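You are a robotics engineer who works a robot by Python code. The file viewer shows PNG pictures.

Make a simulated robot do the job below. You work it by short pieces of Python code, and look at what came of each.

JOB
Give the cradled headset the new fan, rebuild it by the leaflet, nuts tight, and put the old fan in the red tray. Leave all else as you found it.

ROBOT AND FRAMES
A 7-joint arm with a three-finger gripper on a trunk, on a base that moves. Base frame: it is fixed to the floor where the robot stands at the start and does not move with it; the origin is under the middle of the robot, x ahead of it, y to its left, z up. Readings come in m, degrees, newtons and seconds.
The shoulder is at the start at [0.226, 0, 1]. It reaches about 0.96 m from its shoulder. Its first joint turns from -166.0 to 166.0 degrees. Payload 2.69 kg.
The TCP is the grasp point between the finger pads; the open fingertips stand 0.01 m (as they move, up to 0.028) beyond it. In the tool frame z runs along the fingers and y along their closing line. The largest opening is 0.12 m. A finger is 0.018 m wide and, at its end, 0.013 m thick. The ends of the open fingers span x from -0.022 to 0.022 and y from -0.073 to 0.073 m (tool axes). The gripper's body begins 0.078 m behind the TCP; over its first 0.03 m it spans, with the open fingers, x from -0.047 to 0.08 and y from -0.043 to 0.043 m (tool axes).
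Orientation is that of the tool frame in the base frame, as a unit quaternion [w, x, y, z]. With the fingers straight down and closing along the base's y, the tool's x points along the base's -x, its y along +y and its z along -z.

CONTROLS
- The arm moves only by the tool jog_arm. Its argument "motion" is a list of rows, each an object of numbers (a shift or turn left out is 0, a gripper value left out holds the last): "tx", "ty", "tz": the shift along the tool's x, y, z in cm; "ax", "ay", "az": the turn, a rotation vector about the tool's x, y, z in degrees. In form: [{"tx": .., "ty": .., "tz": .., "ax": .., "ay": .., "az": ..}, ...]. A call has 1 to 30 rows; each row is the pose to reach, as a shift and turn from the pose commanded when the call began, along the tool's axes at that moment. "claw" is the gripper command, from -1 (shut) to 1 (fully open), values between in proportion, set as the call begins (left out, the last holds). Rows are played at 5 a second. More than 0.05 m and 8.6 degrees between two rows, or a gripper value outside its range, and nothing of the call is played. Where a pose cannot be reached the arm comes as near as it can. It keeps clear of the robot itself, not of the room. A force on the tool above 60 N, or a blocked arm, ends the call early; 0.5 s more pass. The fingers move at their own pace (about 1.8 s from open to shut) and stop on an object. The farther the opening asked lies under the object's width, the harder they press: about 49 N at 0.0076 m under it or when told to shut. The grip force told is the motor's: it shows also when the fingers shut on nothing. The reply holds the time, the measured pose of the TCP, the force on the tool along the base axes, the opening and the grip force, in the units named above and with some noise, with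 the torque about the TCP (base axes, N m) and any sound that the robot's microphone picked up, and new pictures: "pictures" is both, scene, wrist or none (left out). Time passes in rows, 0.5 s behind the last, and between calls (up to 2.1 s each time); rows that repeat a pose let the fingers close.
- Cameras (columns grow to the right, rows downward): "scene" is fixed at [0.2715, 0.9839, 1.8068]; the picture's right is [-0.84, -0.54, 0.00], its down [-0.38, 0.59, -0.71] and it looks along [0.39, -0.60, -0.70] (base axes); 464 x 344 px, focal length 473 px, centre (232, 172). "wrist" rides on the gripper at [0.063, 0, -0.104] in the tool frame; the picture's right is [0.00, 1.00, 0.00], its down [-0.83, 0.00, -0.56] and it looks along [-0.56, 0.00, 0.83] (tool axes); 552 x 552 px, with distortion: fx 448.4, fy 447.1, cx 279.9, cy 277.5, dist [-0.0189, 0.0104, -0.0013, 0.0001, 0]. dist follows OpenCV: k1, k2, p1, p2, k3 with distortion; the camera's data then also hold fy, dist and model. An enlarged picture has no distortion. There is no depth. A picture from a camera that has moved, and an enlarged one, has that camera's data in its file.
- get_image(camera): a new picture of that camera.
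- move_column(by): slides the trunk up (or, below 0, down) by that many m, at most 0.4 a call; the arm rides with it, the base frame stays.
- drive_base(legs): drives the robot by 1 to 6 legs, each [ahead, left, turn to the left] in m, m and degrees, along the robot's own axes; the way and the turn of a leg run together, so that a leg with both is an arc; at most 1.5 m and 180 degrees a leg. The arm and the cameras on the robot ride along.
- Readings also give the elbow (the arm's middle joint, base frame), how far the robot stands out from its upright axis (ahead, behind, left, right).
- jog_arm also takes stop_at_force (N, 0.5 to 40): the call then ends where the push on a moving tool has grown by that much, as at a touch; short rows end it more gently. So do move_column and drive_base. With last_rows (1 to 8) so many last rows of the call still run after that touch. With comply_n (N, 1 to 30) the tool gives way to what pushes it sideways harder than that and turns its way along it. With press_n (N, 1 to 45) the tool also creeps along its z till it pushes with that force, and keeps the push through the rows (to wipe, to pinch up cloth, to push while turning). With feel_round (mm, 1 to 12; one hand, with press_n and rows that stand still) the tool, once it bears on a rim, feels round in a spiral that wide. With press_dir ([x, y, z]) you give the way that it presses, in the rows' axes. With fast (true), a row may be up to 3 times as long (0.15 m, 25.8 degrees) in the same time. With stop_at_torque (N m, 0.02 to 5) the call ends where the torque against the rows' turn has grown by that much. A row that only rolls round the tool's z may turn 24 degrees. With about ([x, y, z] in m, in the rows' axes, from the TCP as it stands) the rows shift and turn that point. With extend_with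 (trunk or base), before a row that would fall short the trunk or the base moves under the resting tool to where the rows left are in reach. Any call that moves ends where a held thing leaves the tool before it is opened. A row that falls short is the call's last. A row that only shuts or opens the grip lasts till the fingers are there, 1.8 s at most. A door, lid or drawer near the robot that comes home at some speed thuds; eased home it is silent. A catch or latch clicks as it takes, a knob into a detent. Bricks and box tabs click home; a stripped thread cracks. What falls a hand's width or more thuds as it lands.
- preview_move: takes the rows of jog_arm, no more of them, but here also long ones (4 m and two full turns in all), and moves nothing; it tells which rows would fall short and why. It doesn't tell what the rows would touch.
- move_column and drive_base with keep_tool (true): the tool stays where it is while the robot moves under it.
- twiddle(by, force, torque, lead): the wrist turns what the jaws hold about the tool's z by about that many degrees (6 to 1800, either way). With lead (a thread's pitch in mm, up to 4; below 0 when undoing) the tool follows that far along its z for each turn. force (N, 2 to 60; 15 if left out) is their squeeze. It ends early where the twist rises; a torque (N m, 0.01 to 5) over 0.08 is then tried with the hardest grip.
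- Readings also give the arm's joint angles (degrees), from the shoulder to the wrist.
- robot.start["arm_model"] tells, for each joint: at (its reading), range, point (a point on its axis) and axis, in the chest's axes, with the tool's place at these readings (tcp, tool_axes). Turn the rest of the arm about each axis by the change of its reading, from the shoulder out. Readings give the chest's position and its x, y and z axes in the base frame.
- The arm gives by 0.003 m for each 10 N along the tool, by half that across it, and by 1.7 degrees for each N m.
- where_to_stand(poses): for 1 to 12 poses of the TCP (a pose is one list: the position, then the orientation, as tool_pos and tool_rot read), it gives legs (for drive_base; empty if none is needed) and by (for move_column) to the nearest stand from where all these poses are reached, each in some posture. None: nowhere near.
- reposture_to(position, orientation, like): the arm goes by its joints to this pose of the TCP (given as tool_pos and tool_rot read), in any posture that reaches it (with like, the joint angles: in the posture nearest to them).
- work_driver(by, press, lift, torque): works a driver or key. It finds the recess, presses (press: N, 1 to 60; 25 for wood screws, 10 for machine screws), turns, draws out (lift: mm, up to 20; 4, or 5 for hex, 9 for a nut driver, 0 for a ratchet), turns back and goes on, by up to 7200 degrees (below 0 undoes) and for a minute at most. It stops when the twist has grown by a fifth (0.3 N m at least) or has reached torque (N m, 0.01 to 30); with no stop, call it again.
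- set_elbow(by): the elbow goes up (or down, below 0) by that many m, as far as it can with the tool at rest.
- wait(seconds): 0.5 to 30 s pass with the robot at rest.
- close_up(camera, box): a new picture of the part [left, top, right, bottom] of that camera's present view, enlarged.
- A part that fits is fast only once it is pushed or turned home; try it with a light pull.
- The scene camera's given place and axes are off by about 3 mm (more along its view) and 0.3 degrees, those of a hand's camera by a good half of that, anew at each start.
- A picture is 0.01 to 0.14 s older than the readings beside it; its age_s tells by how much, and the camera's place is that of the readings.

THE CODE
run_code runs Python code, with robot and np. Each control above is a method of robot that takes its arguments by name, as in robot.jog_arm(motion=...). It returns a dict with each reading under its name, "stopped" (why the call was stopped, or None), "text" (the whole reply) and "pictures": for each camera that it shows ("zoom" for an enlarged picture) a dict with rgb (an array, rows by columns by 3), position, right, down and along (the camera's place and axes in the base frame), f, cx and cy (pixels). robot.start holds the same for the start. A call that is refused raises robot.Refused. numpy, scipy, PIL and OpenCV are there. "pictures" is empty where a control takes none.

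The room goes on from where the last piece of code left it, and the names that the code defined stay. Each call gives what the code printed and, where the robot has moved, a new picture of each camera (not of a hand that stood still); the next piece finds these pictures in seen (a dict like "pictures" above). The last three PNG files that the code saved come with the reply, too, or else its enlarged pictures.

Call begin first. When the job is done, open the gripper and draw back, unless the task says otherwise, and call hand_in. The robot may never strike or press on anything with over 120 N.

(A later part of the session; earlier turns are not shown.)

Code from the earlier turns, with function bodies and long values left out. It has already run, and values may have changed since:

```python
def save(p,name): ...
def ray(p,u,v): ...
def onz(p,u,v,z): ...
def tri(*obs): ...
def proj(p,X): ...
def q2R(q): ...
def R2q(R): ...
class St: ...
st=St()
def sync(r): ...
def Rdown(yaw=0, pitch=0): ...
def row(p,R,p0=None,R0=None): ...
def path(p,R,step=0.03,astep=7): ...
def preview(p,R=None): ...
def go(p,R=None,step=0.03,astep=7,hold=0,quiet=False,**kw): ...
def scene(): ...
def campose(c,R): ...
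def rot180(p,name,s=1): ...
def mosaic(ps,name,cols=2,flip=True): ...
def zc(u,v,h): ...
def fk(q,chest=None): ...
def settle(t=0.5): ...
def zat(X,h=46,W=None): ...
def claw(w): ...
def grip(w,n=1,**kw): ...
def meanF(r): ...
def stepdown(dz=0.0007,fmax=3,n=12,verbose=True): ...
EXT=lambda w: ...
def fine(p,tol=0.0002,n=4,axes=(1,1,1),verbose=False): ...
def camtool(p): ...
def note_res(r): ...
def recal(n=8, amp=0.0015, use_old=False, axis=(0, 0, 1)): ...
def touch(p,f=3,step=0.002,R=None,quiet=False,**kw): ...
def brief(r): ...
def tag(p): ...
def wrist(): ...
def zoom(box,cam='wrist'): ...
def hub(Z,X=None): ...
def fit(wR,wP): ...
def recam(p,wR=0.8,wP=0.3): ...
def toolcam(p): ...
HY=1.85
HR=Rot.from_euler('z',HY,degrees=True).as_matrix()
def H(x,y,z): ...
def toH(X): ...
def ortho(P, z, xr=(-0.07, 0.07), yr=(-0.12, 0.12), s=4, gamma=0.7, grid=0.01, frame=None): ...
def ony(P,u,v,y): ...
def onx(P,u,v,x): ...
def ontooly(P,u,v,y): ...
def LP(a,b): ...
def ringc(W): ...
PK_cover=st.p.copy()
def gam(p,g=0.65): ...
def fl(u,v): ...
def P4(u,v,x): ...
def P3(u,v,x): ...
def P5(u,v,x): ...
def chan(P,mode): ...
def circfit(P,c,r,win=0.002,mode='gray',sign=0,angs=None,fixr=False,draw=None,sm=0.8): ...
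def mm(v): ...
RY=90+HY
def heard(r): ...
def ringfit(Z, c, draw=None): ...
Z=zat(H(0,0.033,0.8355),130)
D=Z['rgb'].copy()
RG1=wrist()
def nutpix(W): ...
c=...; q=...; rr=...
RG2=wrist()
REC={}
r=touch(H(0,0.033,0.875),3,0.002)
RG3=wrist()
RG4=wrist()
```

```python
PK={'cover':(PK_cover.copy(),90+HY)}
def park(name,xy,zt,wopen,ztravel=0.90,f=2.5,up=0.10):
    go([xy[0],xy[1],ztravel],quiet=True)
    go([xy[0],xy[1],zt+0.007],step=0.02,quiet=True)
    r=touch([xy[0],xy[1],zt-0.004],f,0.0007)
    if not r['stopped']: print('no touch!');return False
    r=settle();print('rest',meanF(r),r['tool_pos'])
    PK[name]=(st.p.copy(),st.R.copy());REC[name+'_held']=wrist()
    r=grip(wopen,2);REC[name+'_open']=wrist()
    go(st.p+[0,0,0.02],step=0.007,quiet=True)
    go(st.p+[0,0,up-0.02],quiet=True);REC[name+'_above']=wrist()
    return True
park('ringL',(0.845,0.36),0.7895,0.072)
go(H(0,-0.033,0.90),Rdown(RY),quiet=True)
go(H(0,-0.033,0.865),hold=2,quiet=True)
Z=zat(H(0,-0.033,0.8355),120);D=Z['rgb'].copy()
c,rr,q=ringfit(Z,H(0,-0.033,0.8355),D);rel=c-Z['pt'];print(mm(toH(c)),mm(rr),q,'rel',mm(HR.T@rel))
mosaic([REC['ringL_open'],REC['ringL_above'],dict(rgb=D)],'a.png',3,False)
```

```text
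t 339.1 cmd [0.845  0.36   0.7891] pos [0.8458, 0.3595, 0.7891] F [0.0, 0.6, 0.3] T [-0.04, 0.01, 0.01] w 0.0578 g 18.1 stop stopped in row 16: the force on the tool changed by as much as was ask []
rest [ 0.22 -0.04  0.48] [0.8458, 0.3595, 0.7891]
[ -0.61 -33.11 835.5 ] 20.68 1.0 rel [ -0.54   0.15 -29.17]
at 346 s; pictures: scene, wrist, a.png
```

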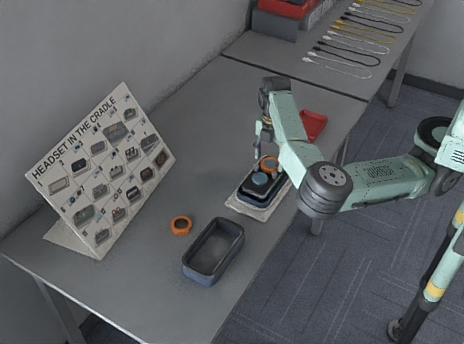

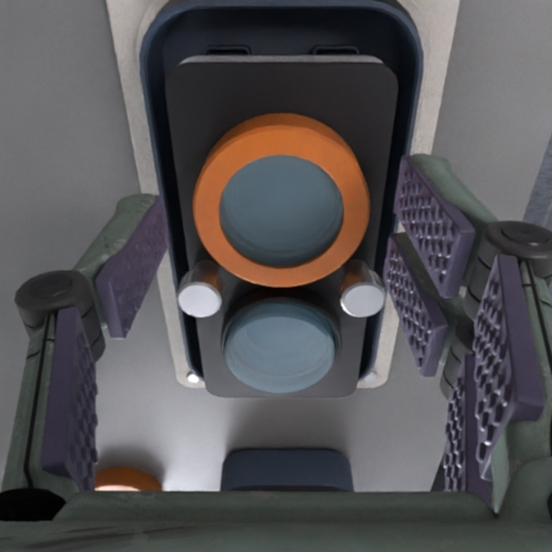

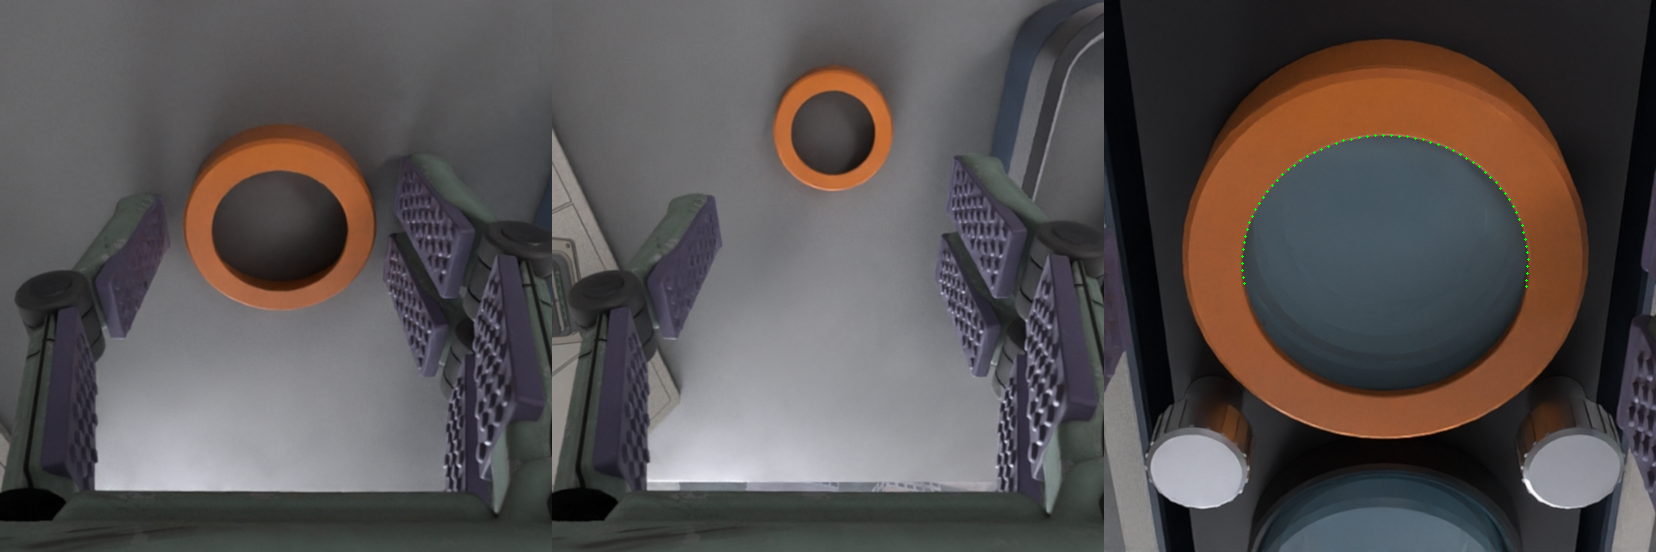

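```python
t=st.p+rel;t[2]=0.8495
r=touch(t,3,0.002)
r=grip(0.062,2);r=grip(0.0535,4);brief(r)
REC['ringR_seated']=wrist();RGpR=st.p.copy()
popped=False
for i in range(5):
    r=go(st.p+[0,0,0.0008],hold=3,quiet=True);F=meanF(r)
    print(mm(toH(st.p)),r['tool_pos'],F,r['wrist_torque'],r['width'],heard(r))
    popped|=bool(heard(r))
if popped:
    r=touch(st.p+[0,0,0.022],3,0.002)
    REC['ringR_up']=wrist()
    go(st.p+[0,0,0.025],quiet=True)
```

```text
t 348.1 cmd [0.7263 0.0688 0.8495] pos [0.7266, 0.067, 0.8479] F [-0.1, 1.0, -0.2] T [0.04, 0.01, 0.01] w 0.0719 g 0.0 stop  []
t 350.1 cmd [0.7263 0.0688 0.8495] pos [0.7266, 0.0669, 0.848] F [0.1, 0.4, 0.7] T [-0.01, -0.01, -0.02] w 0.0573 g 18.6 stop  ['mean force: [0.06, -0.09, -0.05]']
[ -0.54 -32.85 850.3 ] [0.7272, 0.0674, 0.8512] [-0.11 -0.27  0.01] [-0.02, -0.01, 0.0] 0.0573 ['heard: pop']
[ -0.54 -32.85 851.1 ] [0.7273, 0.0674, 0.8509] [-0.12 -0.09 -0.09] [0.0, 0.0, -0.02] 0.0573 []
[ -0.54 -32.85 851.9 ] [0.7273, 0.0674, 0.8509] [-0.08  0.03 -0.21] [-0.02, -0.01, 0.0] 0.0573 []
[ -0.54 -32.85 852.7 ] [0.7263, 0.0671, 0.8516] [-0.22 -0.31  0.07] [0.0, 0.02, 0.0] 0.0573 []
[ -0.54 -32.85 853.5 ] [0.7265, 0.0689, 0.8525] [-0.05  0.08 -0.17] [-0.02, 0.01, 0.03] 0.0573 []
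t 358.7 cmd [0.7263 0.0688 0.8755] pos [0.7273, 0.0689, 0.8742] F [-0.3, 0.4, 0.2] T [0.0, -0.01, 0.0] w 0.0573 g 18.6 stop  []
at 359 s; pictures: scene, wrist
```

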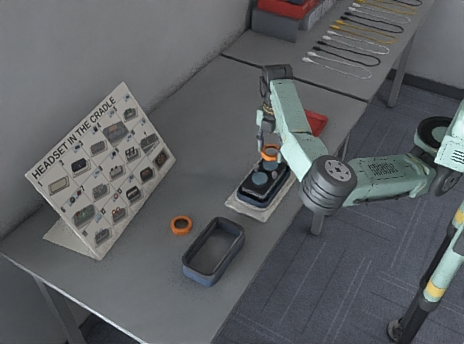

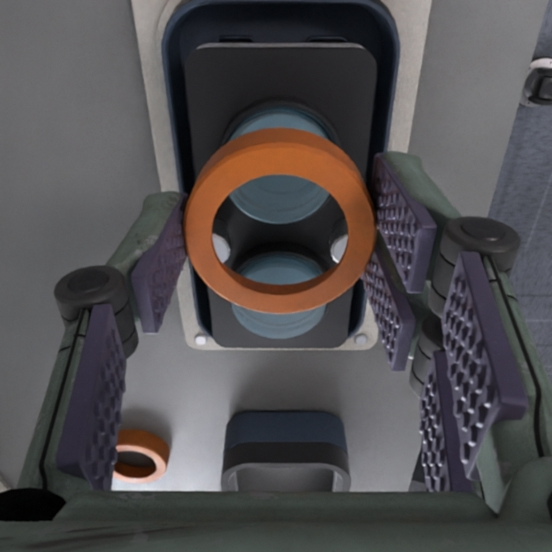

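```python
park('ringR',(0.855,0.275),0.7895,0.072)
grip(0.12)
go([0.85,0.10,0.93],Rdown(180+HY,30),quiet=True)
recal(10)
R=Rdown(180+HY,35);p=campose(H(0.225,0,0.88),R)
r=go(p,R,hold=1)
SW7=wrist();SZ7=zat(H(0.0,0.033,0.825),66,SW7);SZ8=zat(H(0.0,-0.033,0.825),66,SW7)
mosaic([gam(SZ8),gam(SZ7)],'a.png')
```

```text
t 366.9 cmd [0.855  0.275  0.7866] pos [0.8554, 0.274, 0.7866] F [-0.2, -0.7, 0.1] T [0.02, -0.03, 0.0] w 0.0573 g 18.9 stop stopped in row 16: the force on the tool changed by as much as was ask []
rest [ 0.18 -0.21  0.04] [0.8555, 0.274, 0.7866]
recal mm [0.45 0.2  0.4 ] deg [0.   0.13 0.25] sd [0.61 0.74 0.52]
t 381.0 cmd [0.8395 0.1053 0.8309] pos [0.8376, 0.1039, 0.8308] F [-0.2, 0.5, -0.4] T [0.05, 0.01, -0.01] w 0.12 g 0.1 stop  []
at 381 s; pictures: scene, wrist, a.png
```

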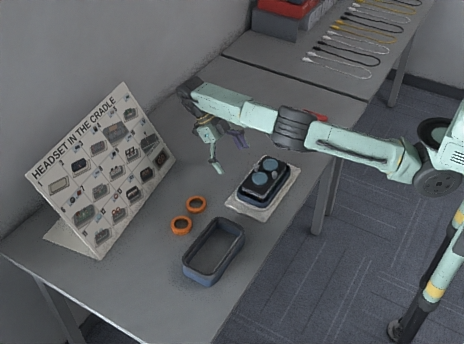

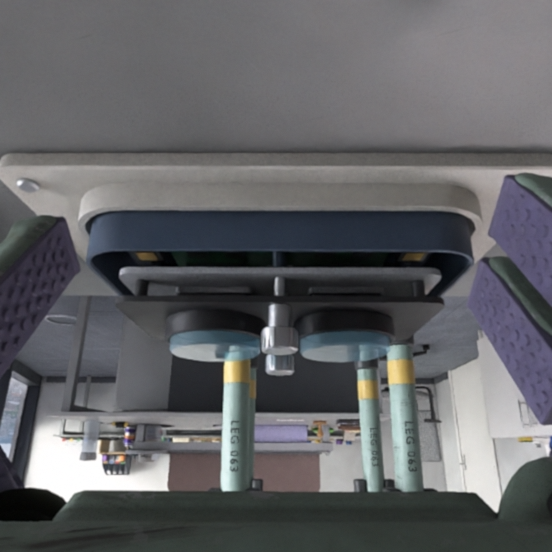

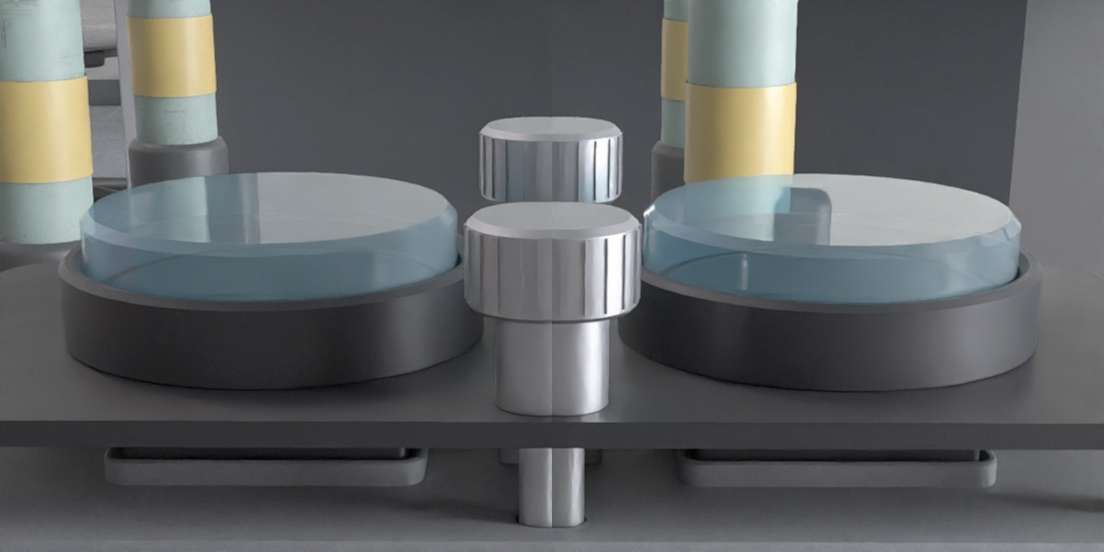

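```python
def P8(u,v,x): return (onx(SZ8,*fl(u,v),x)*1000).round(1)
print('lens L,R',P8(82,235,0),P8(457,222,0),'barrel L,R',P8(59,270,0))
print('lens top front',P8(250,243,0.021),P8(250,253,0.022),'lens top back',P8(280,172,-0.021),'barrel top front',P8(250,302,0.0228),P8(250,310,0.025),'bottom',P8(250,388,0.025))
print('nut top front/back',P8(545,230,0.037),P8(545,202,0.023),'carrier',P8(400,421,0.038),P8(400,447,0.038))
go([0.84,0.10,0.92],Rdown(160,10),quiet=True)
go(H(0.03,0,0.90),Rdown(RY),quiet=True)
grip(0.0)
go(H(0.033,0,0.872),hold=2)
W=wrist();NV=W
r=stepdown(0.001,2.0,10)
```

```text
lens L,R [  0.  -56.7 830.4] [  0.  -10.2 832. ] barrel L,R [  0.  -59.9 825.9]
lens top front [ 21.  -32.7 834. ] [ 22.  -32.6 833.1] lens top back [-21.  -34.7 834.3] barrel top front [ 22.8 -32.8 827.7] [ 25.  -32.5 827.3] bottom [ 25.  -33.  818.2]
nut top front/back [ 37.    0.5 838.9] [ 23.    0.5 839.1] carrier [ 38.  -15.  818.5] [ 38.  -15.1 815.5]
t 387.3 cmd [0.7588 0.1027 0.872 ] pos [0.758, 0.1032, 0.8705] F [-0.4, 0.2, 0.1] T [-0.01, 0.0, -0.02] w 0.0003 g 35.6 stop  ['mean force: [0.21, 0.12, -0.96]']
  cmd 0.8710 [0.7582, 0.1034, 0.8702] [-0.14  0.14 -0.03]
  cmd 0.8700 [0.758, 0.104, 0.8701] [ 0.14 -0.09  0.09]
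  cmd 0.8690 [0.7577, 0.1016, 0.8691] [-0.12 -0.12 -0.37]
  cmd 0.8680 [0.7587, 0.1025, 0.8683] [-0.3   0.51  0.01]
  cmd 0.8670 [0.7583, 0.1015, 0.8673] [ 0.23 -0.08  0.05]
  cmd 0.8660 [0.7594, 0.1025, 0.8661] [ 0.13  0.22 -0.09]
  cmd 0.8650 [0.7592, 0.1023, 0.8663] [0.14 0.33 0.14]
  cmd 0.8640 [0.7589, 0.104, 0.8642] [0.42 0.03 0.67]
  cmd 0.8630 [0.7586, 0.1043, 0.8642] [ 0.33 -0.56  2.48]
at 395 s; pictures: scene, wrist
```

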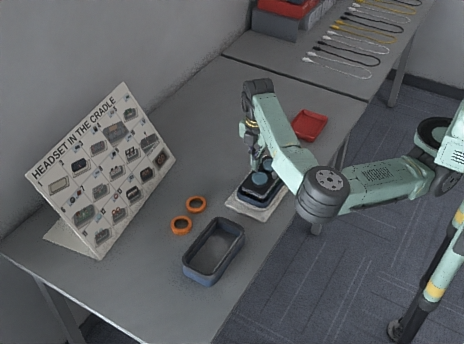

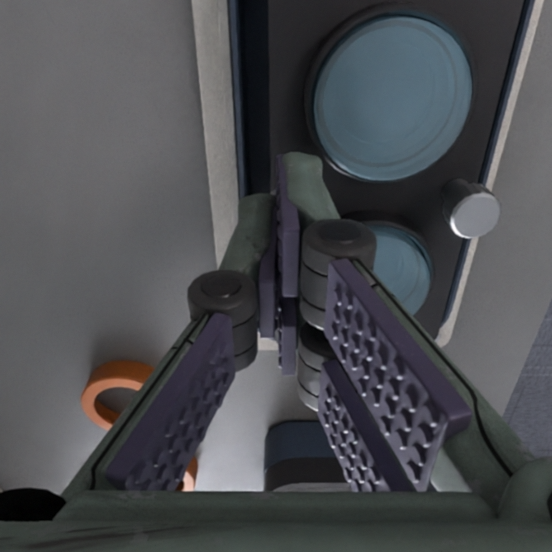

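```python
EXT=lambda w: float(0.028-0.06+np.sqrt(0.06**2-((w-0.035)/2)**2))
go(st.p+[0,0,0.015],quiet=True);grip(0.058)
go(H(0,0.033,0.872),hold=2,quiet=True)
def lensfit(Z,c,draw=None):
    d=Z['position']-c;a0=np.degrees(np.arctan2(d[1],d[0]))+180
    return circfit(Z,c,0.0228,0.002,'gray',-1,angs=a0+np.arange(-85,86,3),draw=draw)
Z=zat(H(0,0.033,0.833),95);D=Z['rgb'].copy()
c,rr,q=lensfit(Z,H(0,0.033,0.8330),D);rel=c-Z['pt'];print(mm(toH(c)),mm(rr),q,'rel',mm(HR.T@rel))
t=st.p+rel;t[2]=0.8565
r=touch(t,3,0.002)
Z2=zat(H(0,0.033,0.833),105);D2=Z2['rgb'].copy()
c,rr,q=lensfit(Z2,H(0,0.033,0.8330),D2);rel=c-Z2['pt'];print(mm(toH(c)),mm(rr),q,'rel',mm(HR.T@rel))
mosaic([dict(rgb=D),dict(rgb=D2)],'a.png',2,False)
```

```text
[ -0.37  32.42 833.  ] 22.87 0.9824561403508771 rel [ -0.76  -0.87 -38.96]
t 400.2 cmd [0.724  0.1337 0.8565] pos [0.7239, 0.1343, 0.856] F [0.9, -0.6, 0.4] T [-0.03, 0.01, 0.0] w 0.0575 g 0.2 stop  []
[  0.17  32.24 833.  ] 23.01 1.0 rel [  0.77   0.01 -23.96]
at 400 s; pictures: scene, wrist, a.png
```

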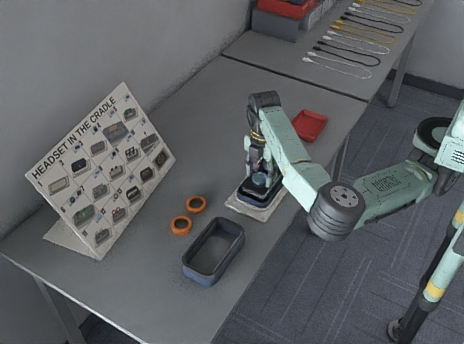

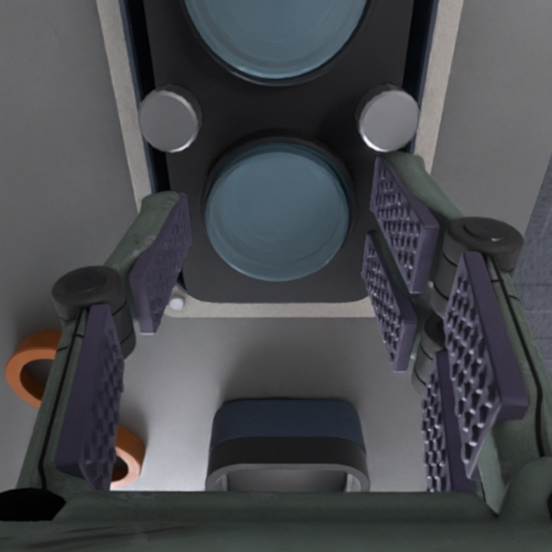

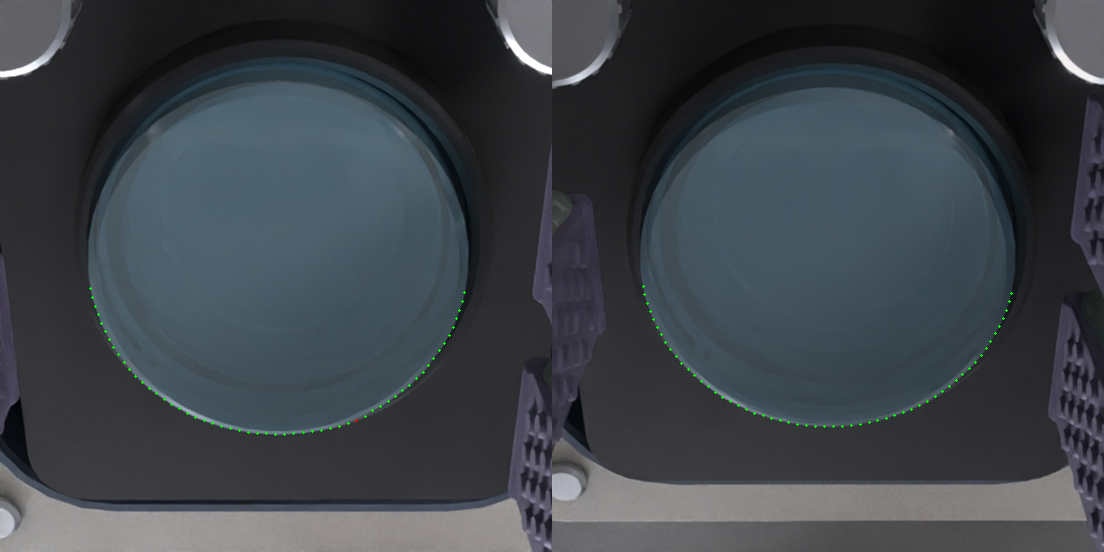

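```python
def servo(meas,tol=0.0003,n=8,gain=0.8,verbose=True):
    # meas() gives the wanted shift of the hand (base axes)
    for i in range(n):
        d=np.array(meas(),float)
        if verbose: print('  servo',mm(HR.T@d))
        if np.abs(d).max()<=tol: return True
        if np.linalg.norm(d)>0.006: print('too far');return False
        go(st.p+d*(1.0 if np.linalg.norm(d)>0.0012 else gain),hold=2,quiet=True)
    return False
def m_lens(c0):
    def f():
        Z=zat(c0,105);c,rr,q=lensfit(Z,c0);d=c-Z['pt'];d[2]=0
        if q<0.7: raise Exception('bad fit')
        return d
    return f
servo(m_lens(H(0,0.0325,0.833)),0.0004)
r=grip(0.050,2);r=grip(0.0425,4);brief(r)
REC['lensL_seated']=wrist();LGpL=st.p.copy()
if 0.0435<r['width']<0.048:
    r=touch(st.p+[0,0,0.02],2.5,0.0015)
```

```text
servo [0.78 0.03 0.  ]
  servo [ 0.34 -0.1   0.  ]
t 402.9 cmd [0.7246 0.1337 0.8565] pos [0.7245, 0.1341, 0.8569] F [0.0, 0.2, -0.3] T [-0.03, 0.01, 0.0] w 0.0448 g 9.0 stop  ['mean force: [-0.04, -0.11, 0.19]']
t 406.0 cmd [0.7246 0.1337 0.8765] pos [0.7248, 0.1343, 0.8766] F [-0.2, -0.1, 0.0] T [-0.02, -0.02, -0.01] w 0.0448 g 9.0 stop  []
at 406 s; pictures: scene, wrist, 619_zoom.png, 622_zoom.png
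```

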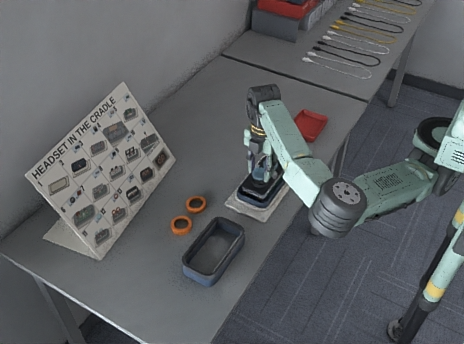

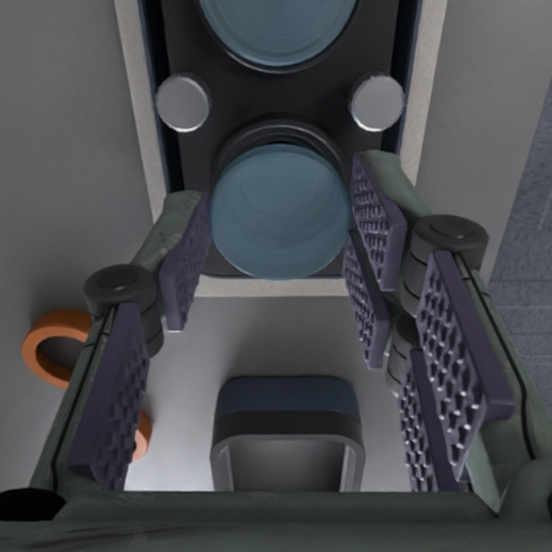

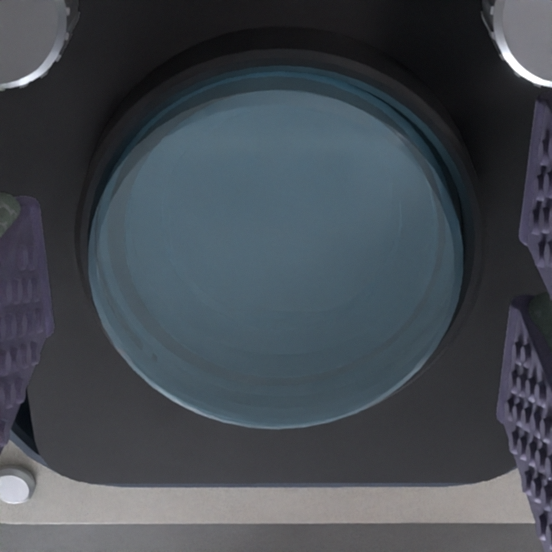

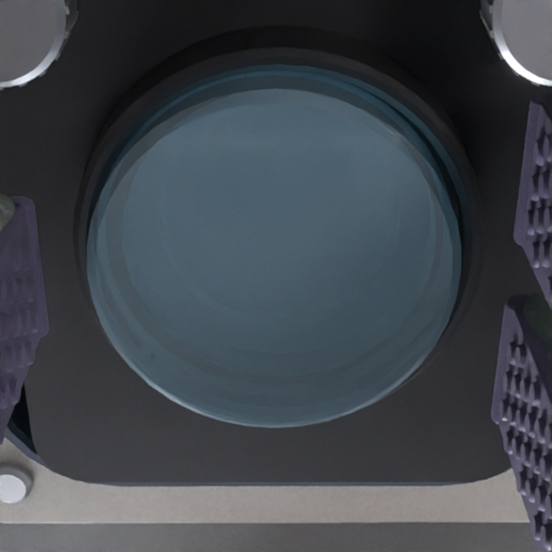

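```python
REC['lensL_up']=wrist()
go(st.p+[0,0,0.025],quiet=True)
ok=park('lensL',(0.775,-0.12),0.792,0.058)
go(H(0,-0.033,0.90),quiet=True)
go(H(0,-0.033,0.872),hold=2,quiet=True)
d=m_lens(H(0,-0.033,0.833))();print(mm(d))
t=st.p+d;t[2]=0.8565
mosaic([REC['lensL_held'],REC['lensL_open'],REC['lensL_above']],'a.png',3,False)
```

```text
t 413.1 cmd [ 0.775  -0.12    0.7931] pos [0.775, -0.1211, 0.7931] F [-0.2, 0.2, 0.4] T [0.0, 0.03, -0.03] w 0.0448 g 8.9 stop stopped in row 11: the force on the tool changed by as much as was ask []
rest [-0.12 -0.12  0.12] [0.775, -0.1211, 0.7931]
[ 0.13 -0.69  0.  ]
at 419 s; pictures: scene, wrist, a.png
```

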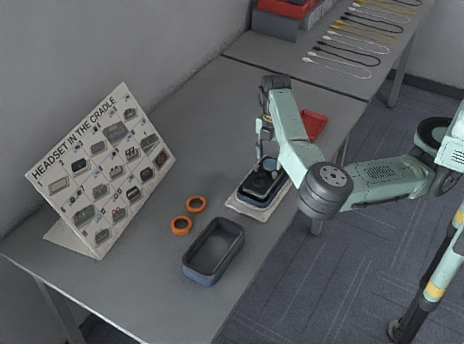

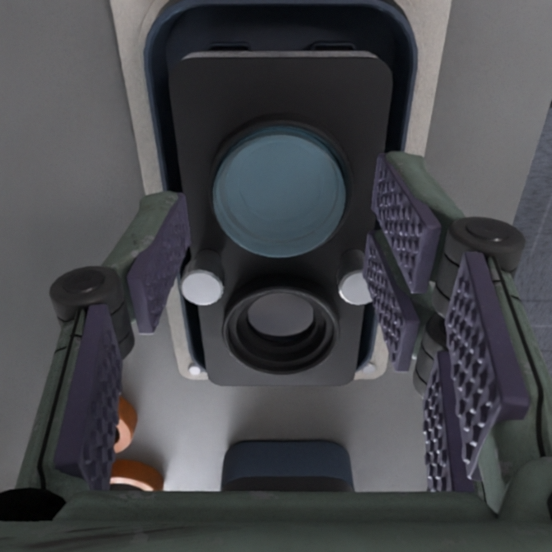

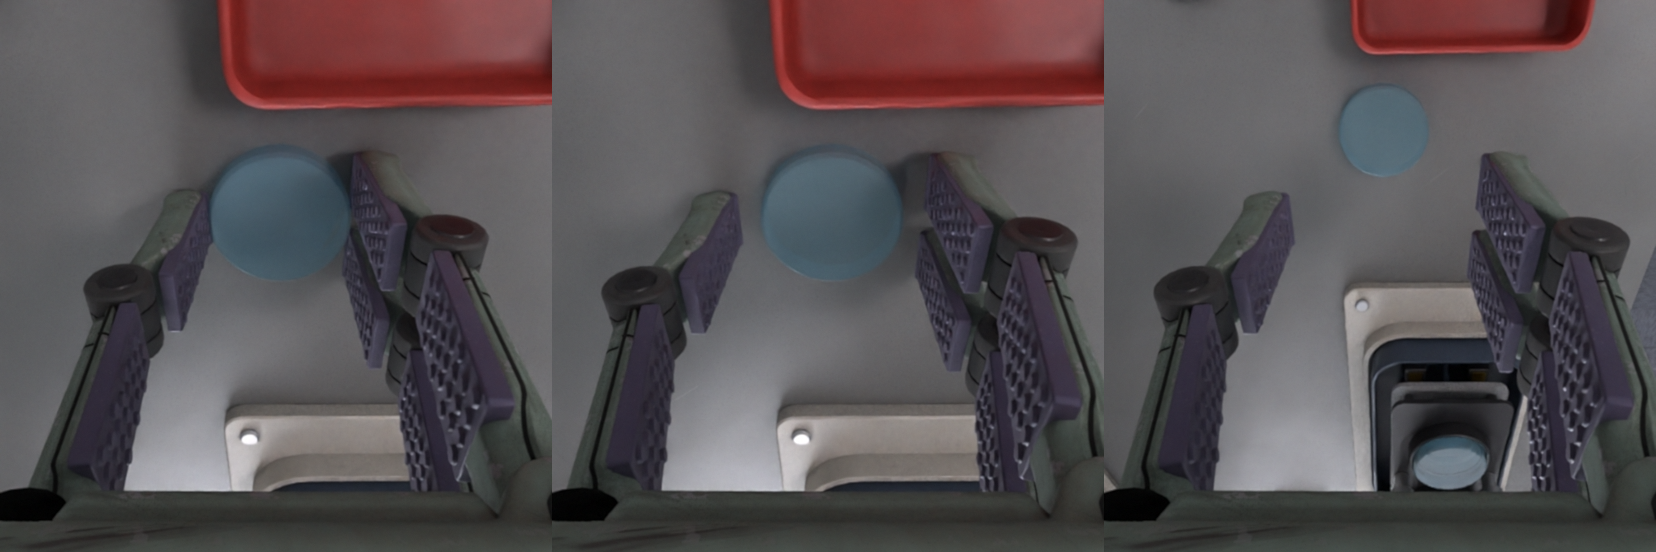

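```python
r=touch(t,3,0.002)
c0=H(0,-0.033,0.833)
servo(m_lens(c0),0.0004)
Z=zat(c0,105);c,rr,q=lensfit(Z,c0);print('r',mm(rr),'height above',mm((Z['position'][2]-c[2])*0.023/rr),'ref',mm((Z2['position'][2]-0.833)))
r=grip(0.050,2);r=grip(0.0415,4);brief(r)
REC['lensR_seated']=wrist();LGpR=st.p.copy()
if 0.0435<r['width']<0.048:
    r=touch(st.p+[0,0,0.02],2.5,0.0015)
REC['lensR_up']=wrist();save(REC['lensR_up'],'a.png')
```

```text
t 421.1 cmd [0.727  0.0679 0.8565] pos [0.7271, 0.0687, 0.8565] F [-0.6, -0.3, -0.8] T [0.03, 0.01, 0.01] w 0.0584 g 0.1 stop  []
  servo [0.3  0.01 0.  ]
r 22.97 height above 129.75 ref 129.74
t 423.3 cmd [0.727  0.0679 0.8565] pos [0.7271, 0.0687, 0.8567] F [-0.3, -0.7, -0.1] T [-0.01, 0.01, -0.01] w 0.0447 g 14.3 stop  ['mean force: [-0.05, 0.21, 0.18]']
t 426.4 cmd [0.727  0.0679 0.8765] pos [0.7269, 0.0678, 0.8761] F [-0.1, -0.2, -0.2] T [0.04, 0.0, 0.03] w 0.0447 g 14.3 stop  []
at 426 s; pictures: scene, wrist, a.png
```

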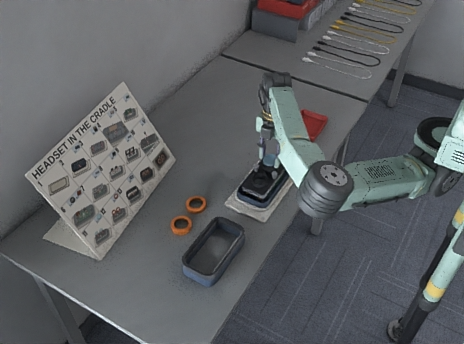

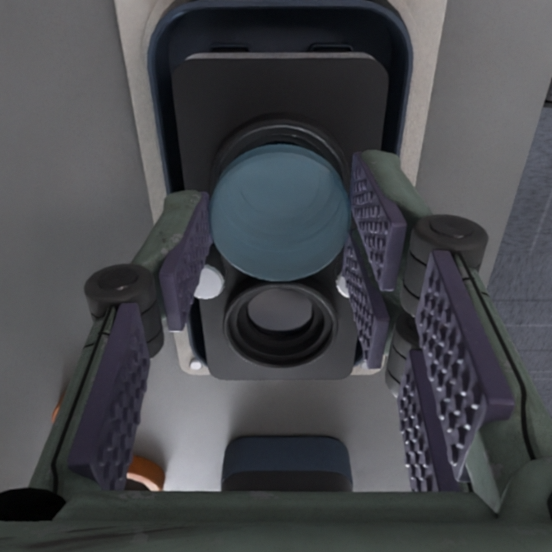

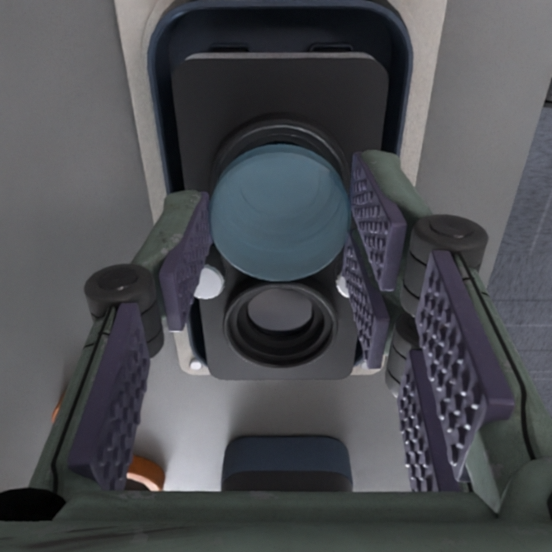

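```python
go(st.p+[0,0,0.025],quiet=True)
ok=park('lensR',(0.685,-0.12),0.793,0.058)
grip(0.12)
NVs=[]
for yaw in (90,0,180):
    R=Rdown(yaw+HY)
    go(H(0,0,0.89)+R[:,0]*0.02,R,hold=2,quiet=True)
    W=wrist();NVs.append(W)
    if yaw==90: NZ=[zat(H(s*0.03,0,0.8385),46,W) for s in (1,-1)]
    else: NZ+=[zat(H(s*0.03,0,0.8385),46,W) for s in (1,-1)]
mosaic(NZ,'a.png',3,False)
mosaic([ortho(W,0.8178,gamma=0.5) for W in NVs[1:]],'b.png',1,False)
```

```text
t 433.0 cmd [ 0.685  -0.12    0.7928] pos [0.684, -0.1205, 0.7928] F [0.6, 0.1, 0.1] T [-0.01, 0.0, 0.0] w 0.0447 g 14.0 stop stopped in row 11: the force on the tool changed by as much as was ask []
rest [-0.16 -0.08  0.51] [0.684, -0.1205, 0.7928]
at 448 s; pictures: scene, wrist, a.png, b.png
```

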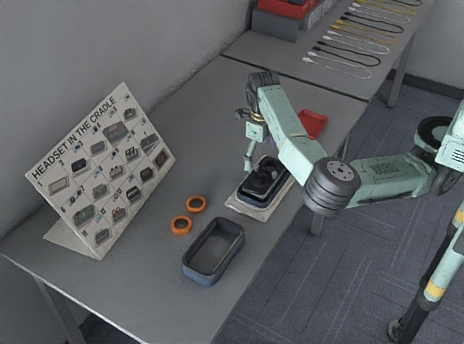

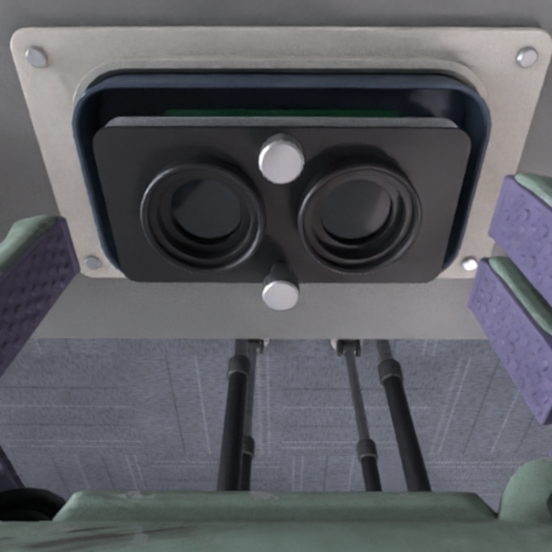

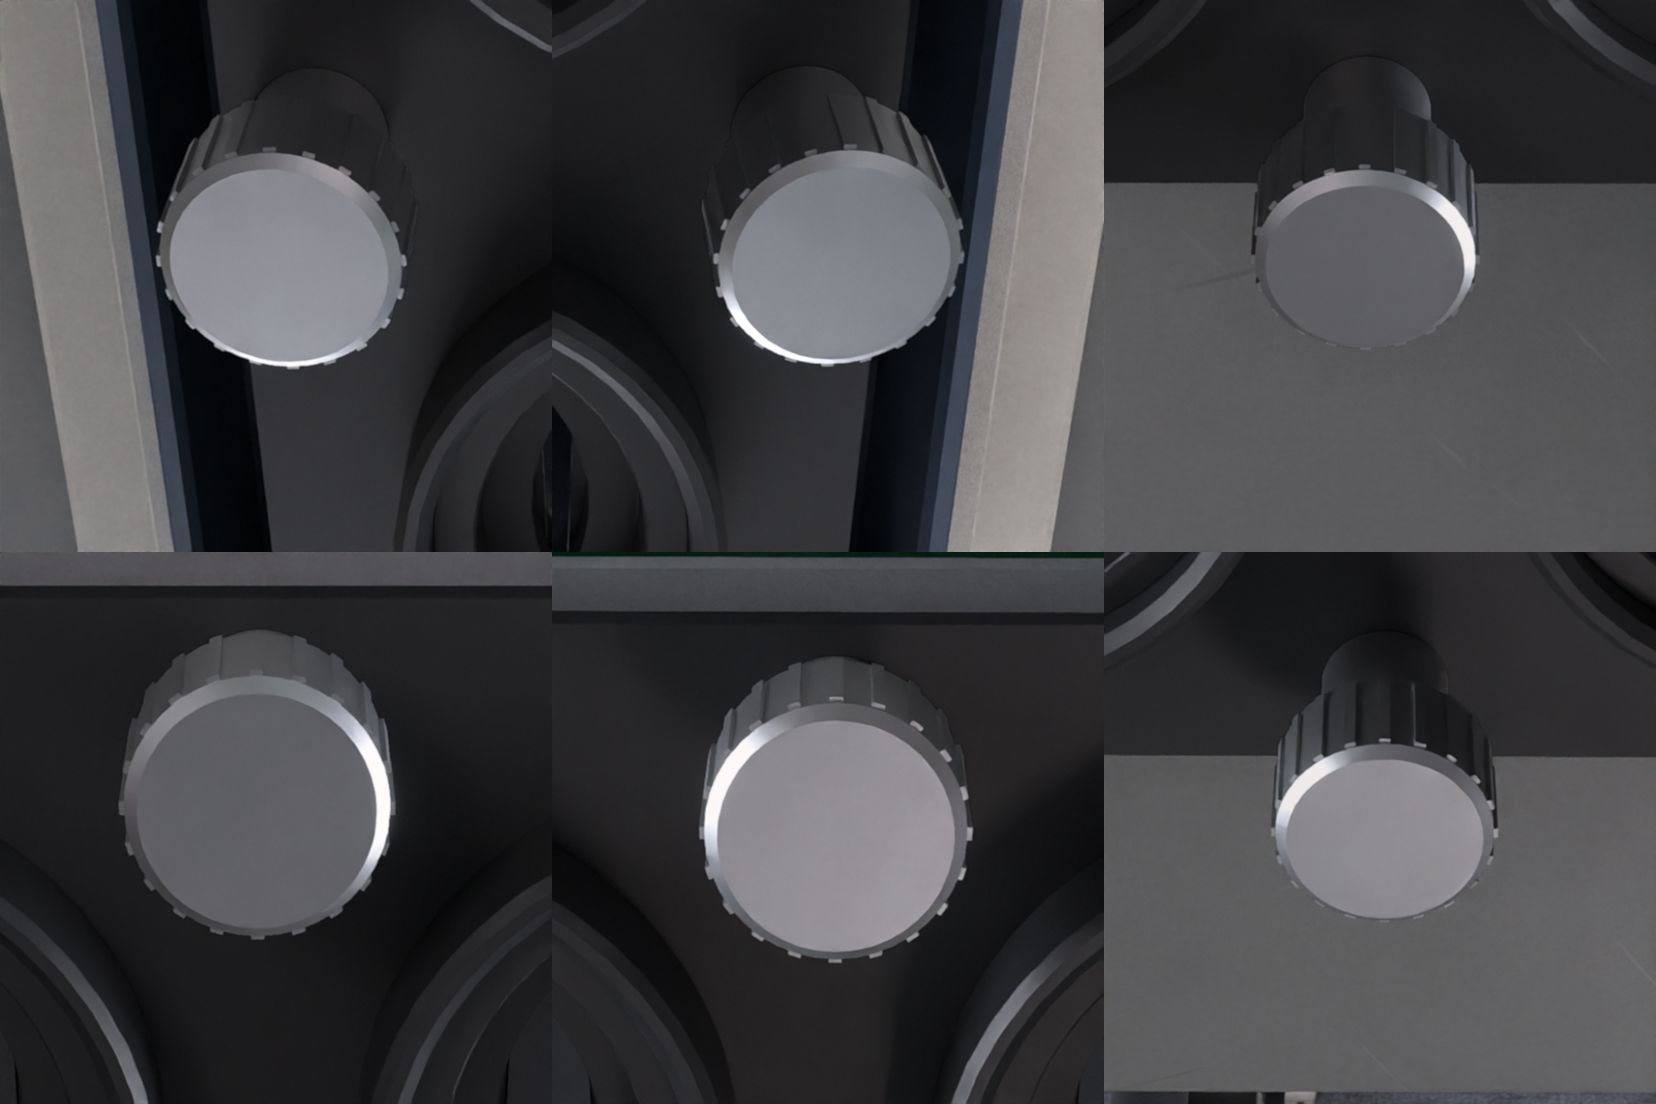

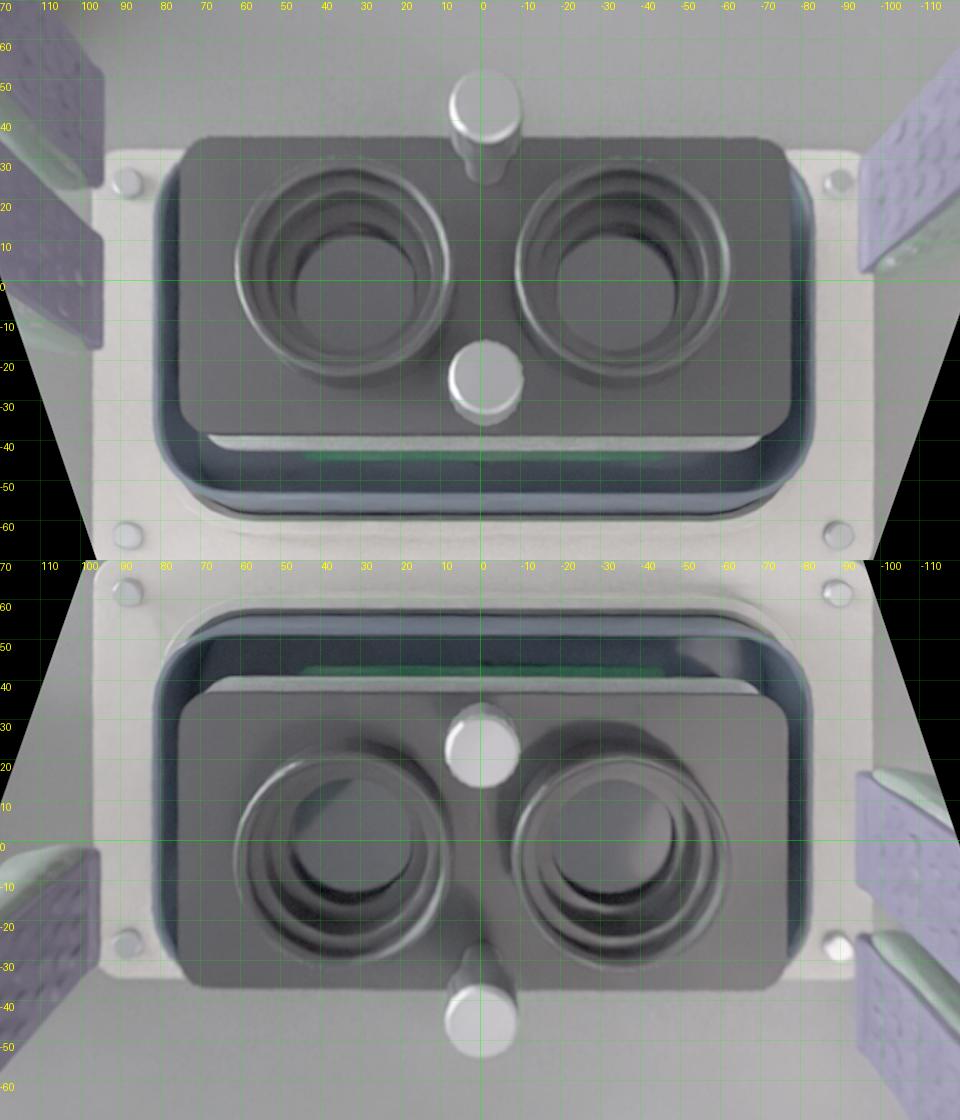

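```python
def nutfit(Z,c,draw=None):
    # the flat top of the head, r about 7.2 mm
    return circfit(Z,c,0.0072,0.0006,'gray',0,angs=np.arange(0,360,6),draw=draw)
def nutfind(Z,c):
    # coarse: near-side outer edge of the chamfer, then the flat
    d=Z['position']-c;a0=np.degrees(np.arctan2(d[1],d[0]))
    c1,r1,q1=circfit(Z,c-[0,0,0.0008],0.0080,0.0025,'log',-1,angs=a0+np.arange(-60,61,3),fixr=True)
    c1[2]=c[2];return c1
go(H(0.03,0,0.885),Rdown(RY),quiet=True)
grip(0.028)
go(H(0.03,0,0.872),hold=2,quiet=True)
Ds=[]
for dy in (0,45,90,-45,-90,0):
    go(st.p,Rdown(RY+dy),hold=2,quiet=True)
    c0=H(0.03,0,0.8385);Z=zat(c0,46);D=Z['rgb'].copy()
    c,rr,q=nutfit(Z,nutfind(Z,c0),D);rel=c-Z['pt'];print(dy,mm(toH(c)),mm(rr),q,'rel',mm(HR.T@rel),'tool',mm(st.R.T@rel))
    Ds.append(dict(rgb=D))
mosaic(Ds,'a.png',3,False)
```

```text
0 [ 29.6   -0.33 838.5 ] 7.43 0.7333333333333333 rel [ -0.44  -0.66 -33.93] tool [ 0.66  0.44 33.93]
45 [ 29.4   -0.47 838.5 ] 7.44 0.7666666666666667 rel [ -0.88  -0.32 -33.99] tool [-0.4   0.85 33.99]
90 [ 29.38  -0.68 838.5 ] 7.22 0.8833333333333333 rel [ -0.68  -0.57 -33.48] tool [-0.68  0.57 33.48]
-45 [ 29.09  -0.58 838.5 ] 7.22 0.75 rel [ -0.84  -0.8  -33.78] tool [ 1.15  0.03 33.78]
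-90 [ 29.04  -0.4  838.5 ] 7.19 0.8333333333333334 rel [ -0.98  -0.76 -33.69] tool [ 0.98 -0.76 33.69]
0 [ 29.48  -0.13 838.5 ] 7.45 0.75 rel [ -0.66  -0.12 -33.53] tool [ 0.12  0.66 33.53]
at 468 s; pictures: scene, wrist, a.png
```

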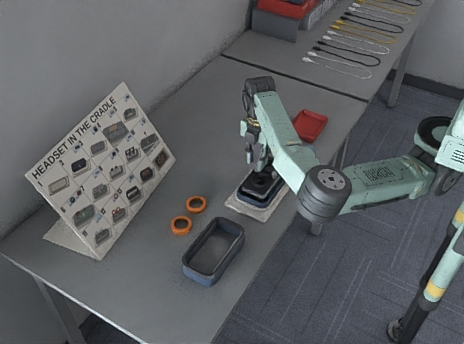

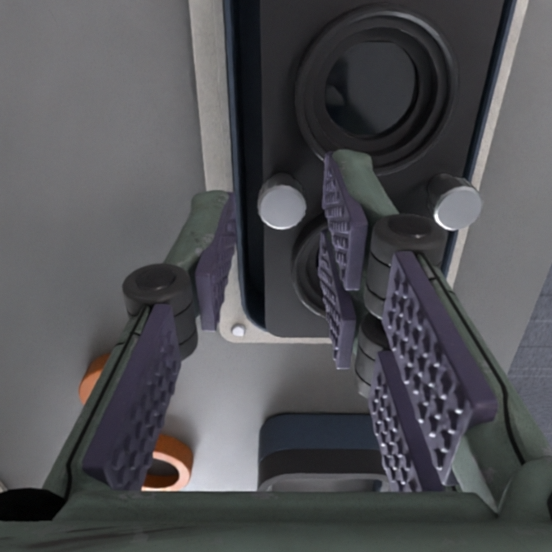

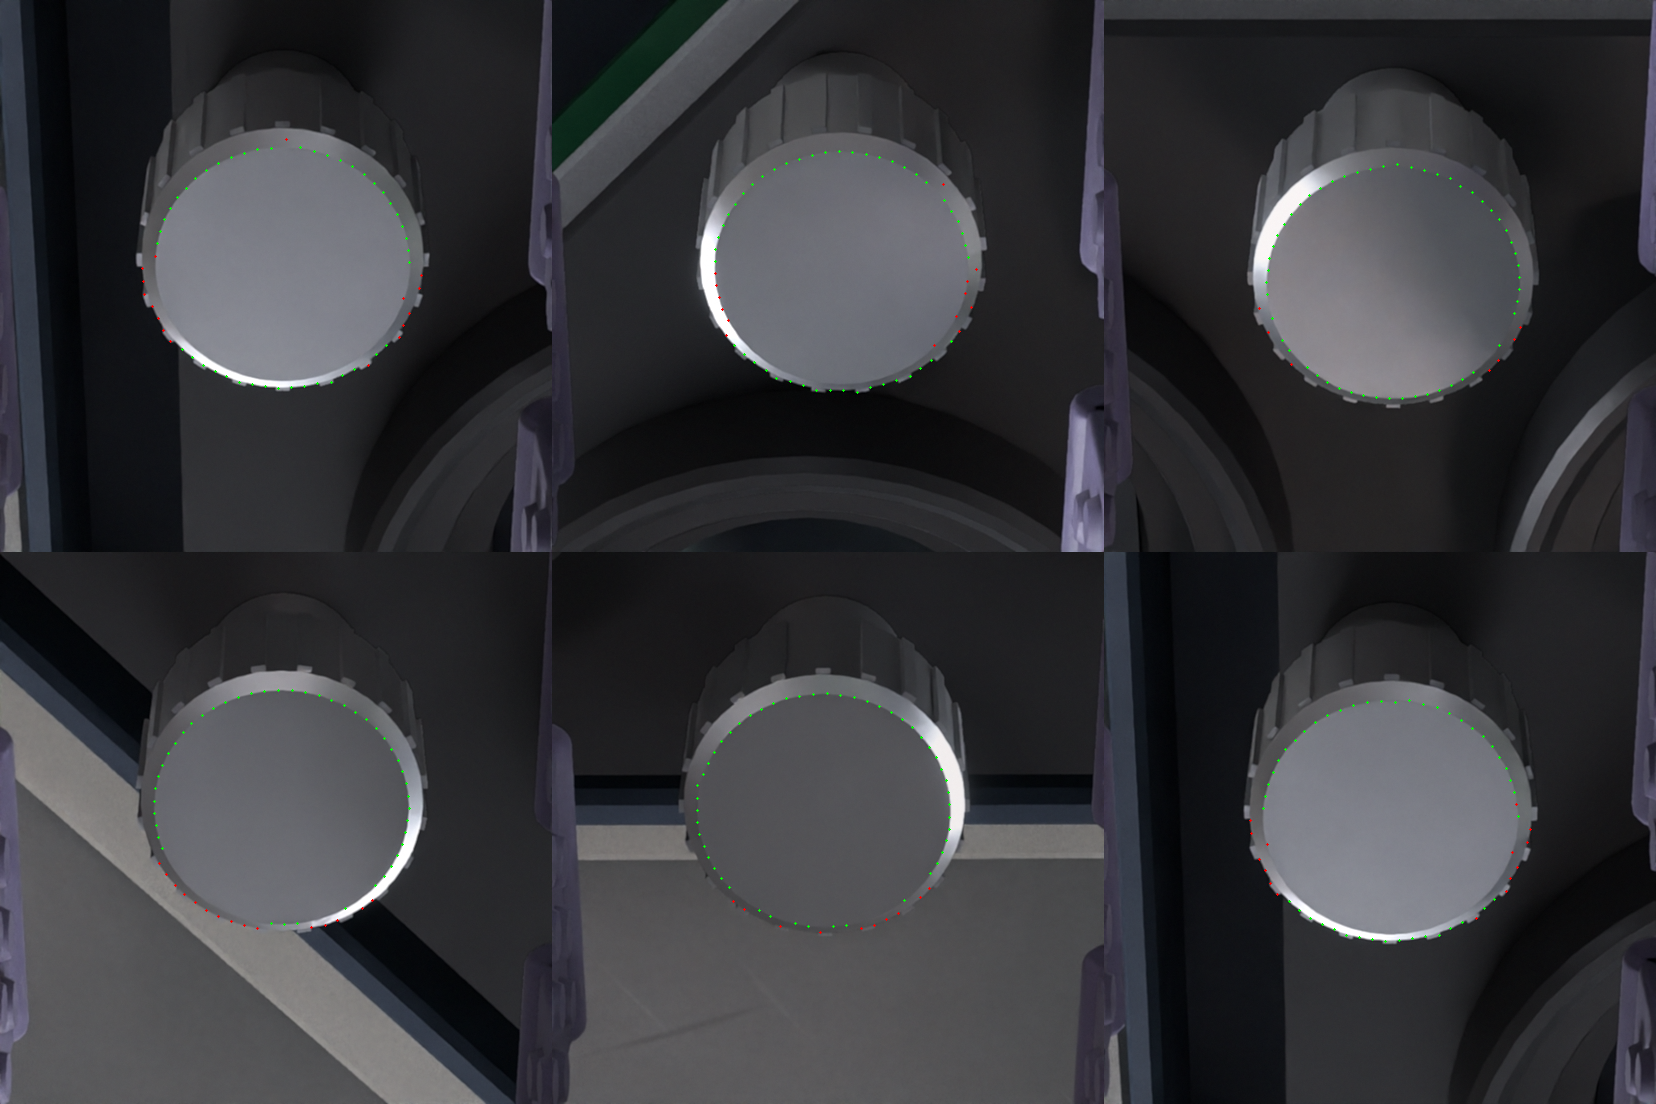

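```python
def nutfit(Z,c,draw=None):
    d=Z['position']-c;a0=np.degrees(np.arctan2(d[1],d[0]))
    return circfit(Z,c,0.0072,0.0005,'gray',0,angs=a0+np.arange(-100,101,4),fixr=True,draw=draw)
def m_nut(c0):
    def f():
        Z=zat(c0,46);c,rr,q=nutfit(Z,nutfind(Z,c0));d=c-Z['pt'];d[2]=0
        if q<0.6: raise Exception('bad fit %s'%q)
        return d
    return f
def meanFT(n=4):
    T=[];F=[]
    for i in range(n):
        r=robot.wait(seconds=0.5);T.append(r['wrist_torque']);F.append(meanF(r))
    st.last=r
    return np.mean(F,0).round(2),np.mean(T,0).round(3)
NF=H(0.03-0.00075,-0.00055,0.8385)
r=touch([NF[0],NF[1],0.857],3,0.002)
servo(m_nut(NF),0.0003)
print(meanFT())
r=grip(0.020,2);r=grip(0.008,4);brief(r);print(meanFT())
NZ0=zat(NF,46)
yaw=RY
for i in range(8):
    yaw+=1.0
    r=go(st.p,Rdown(yaw),hold=1,quiet=True);print(round(yaw-RY,1),*meanFT(3),r['width'],heard(r))
NZ1=zat(NF,46)
mosaic([NZ0,NZ1],'a.png',2,False)
```

```text
t 469.7 cmd [0.7551 0.102  0.857 ] pos [0.7558, 0.1023, 0.8576] F [0.8, 0.2, -0.4] T [0.0, 0.02, 0.01] w 0.0275 g 0.1 stop  []
Traceback (most recent call last):
  File "code53", line 19, in <module>
    servo(m_nut(NF),0.0003)
    ~~~~~^^^^^^^^^^^^^^^^^^
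  File "code48", line 5, in servo
    d=np.array(meas(),float)
               ~~~~^^
  File "code53", line 8, in f
    if q<0.6: raise Exception('bad fit %s'%q)
              ^^^^^^^^^^^^^^^^^^^^^^^^^^^^^^^
Exception: bad fit 0.5686274509803921
at 470 s; pictures: scene, wrist, 705_zoom.png
```

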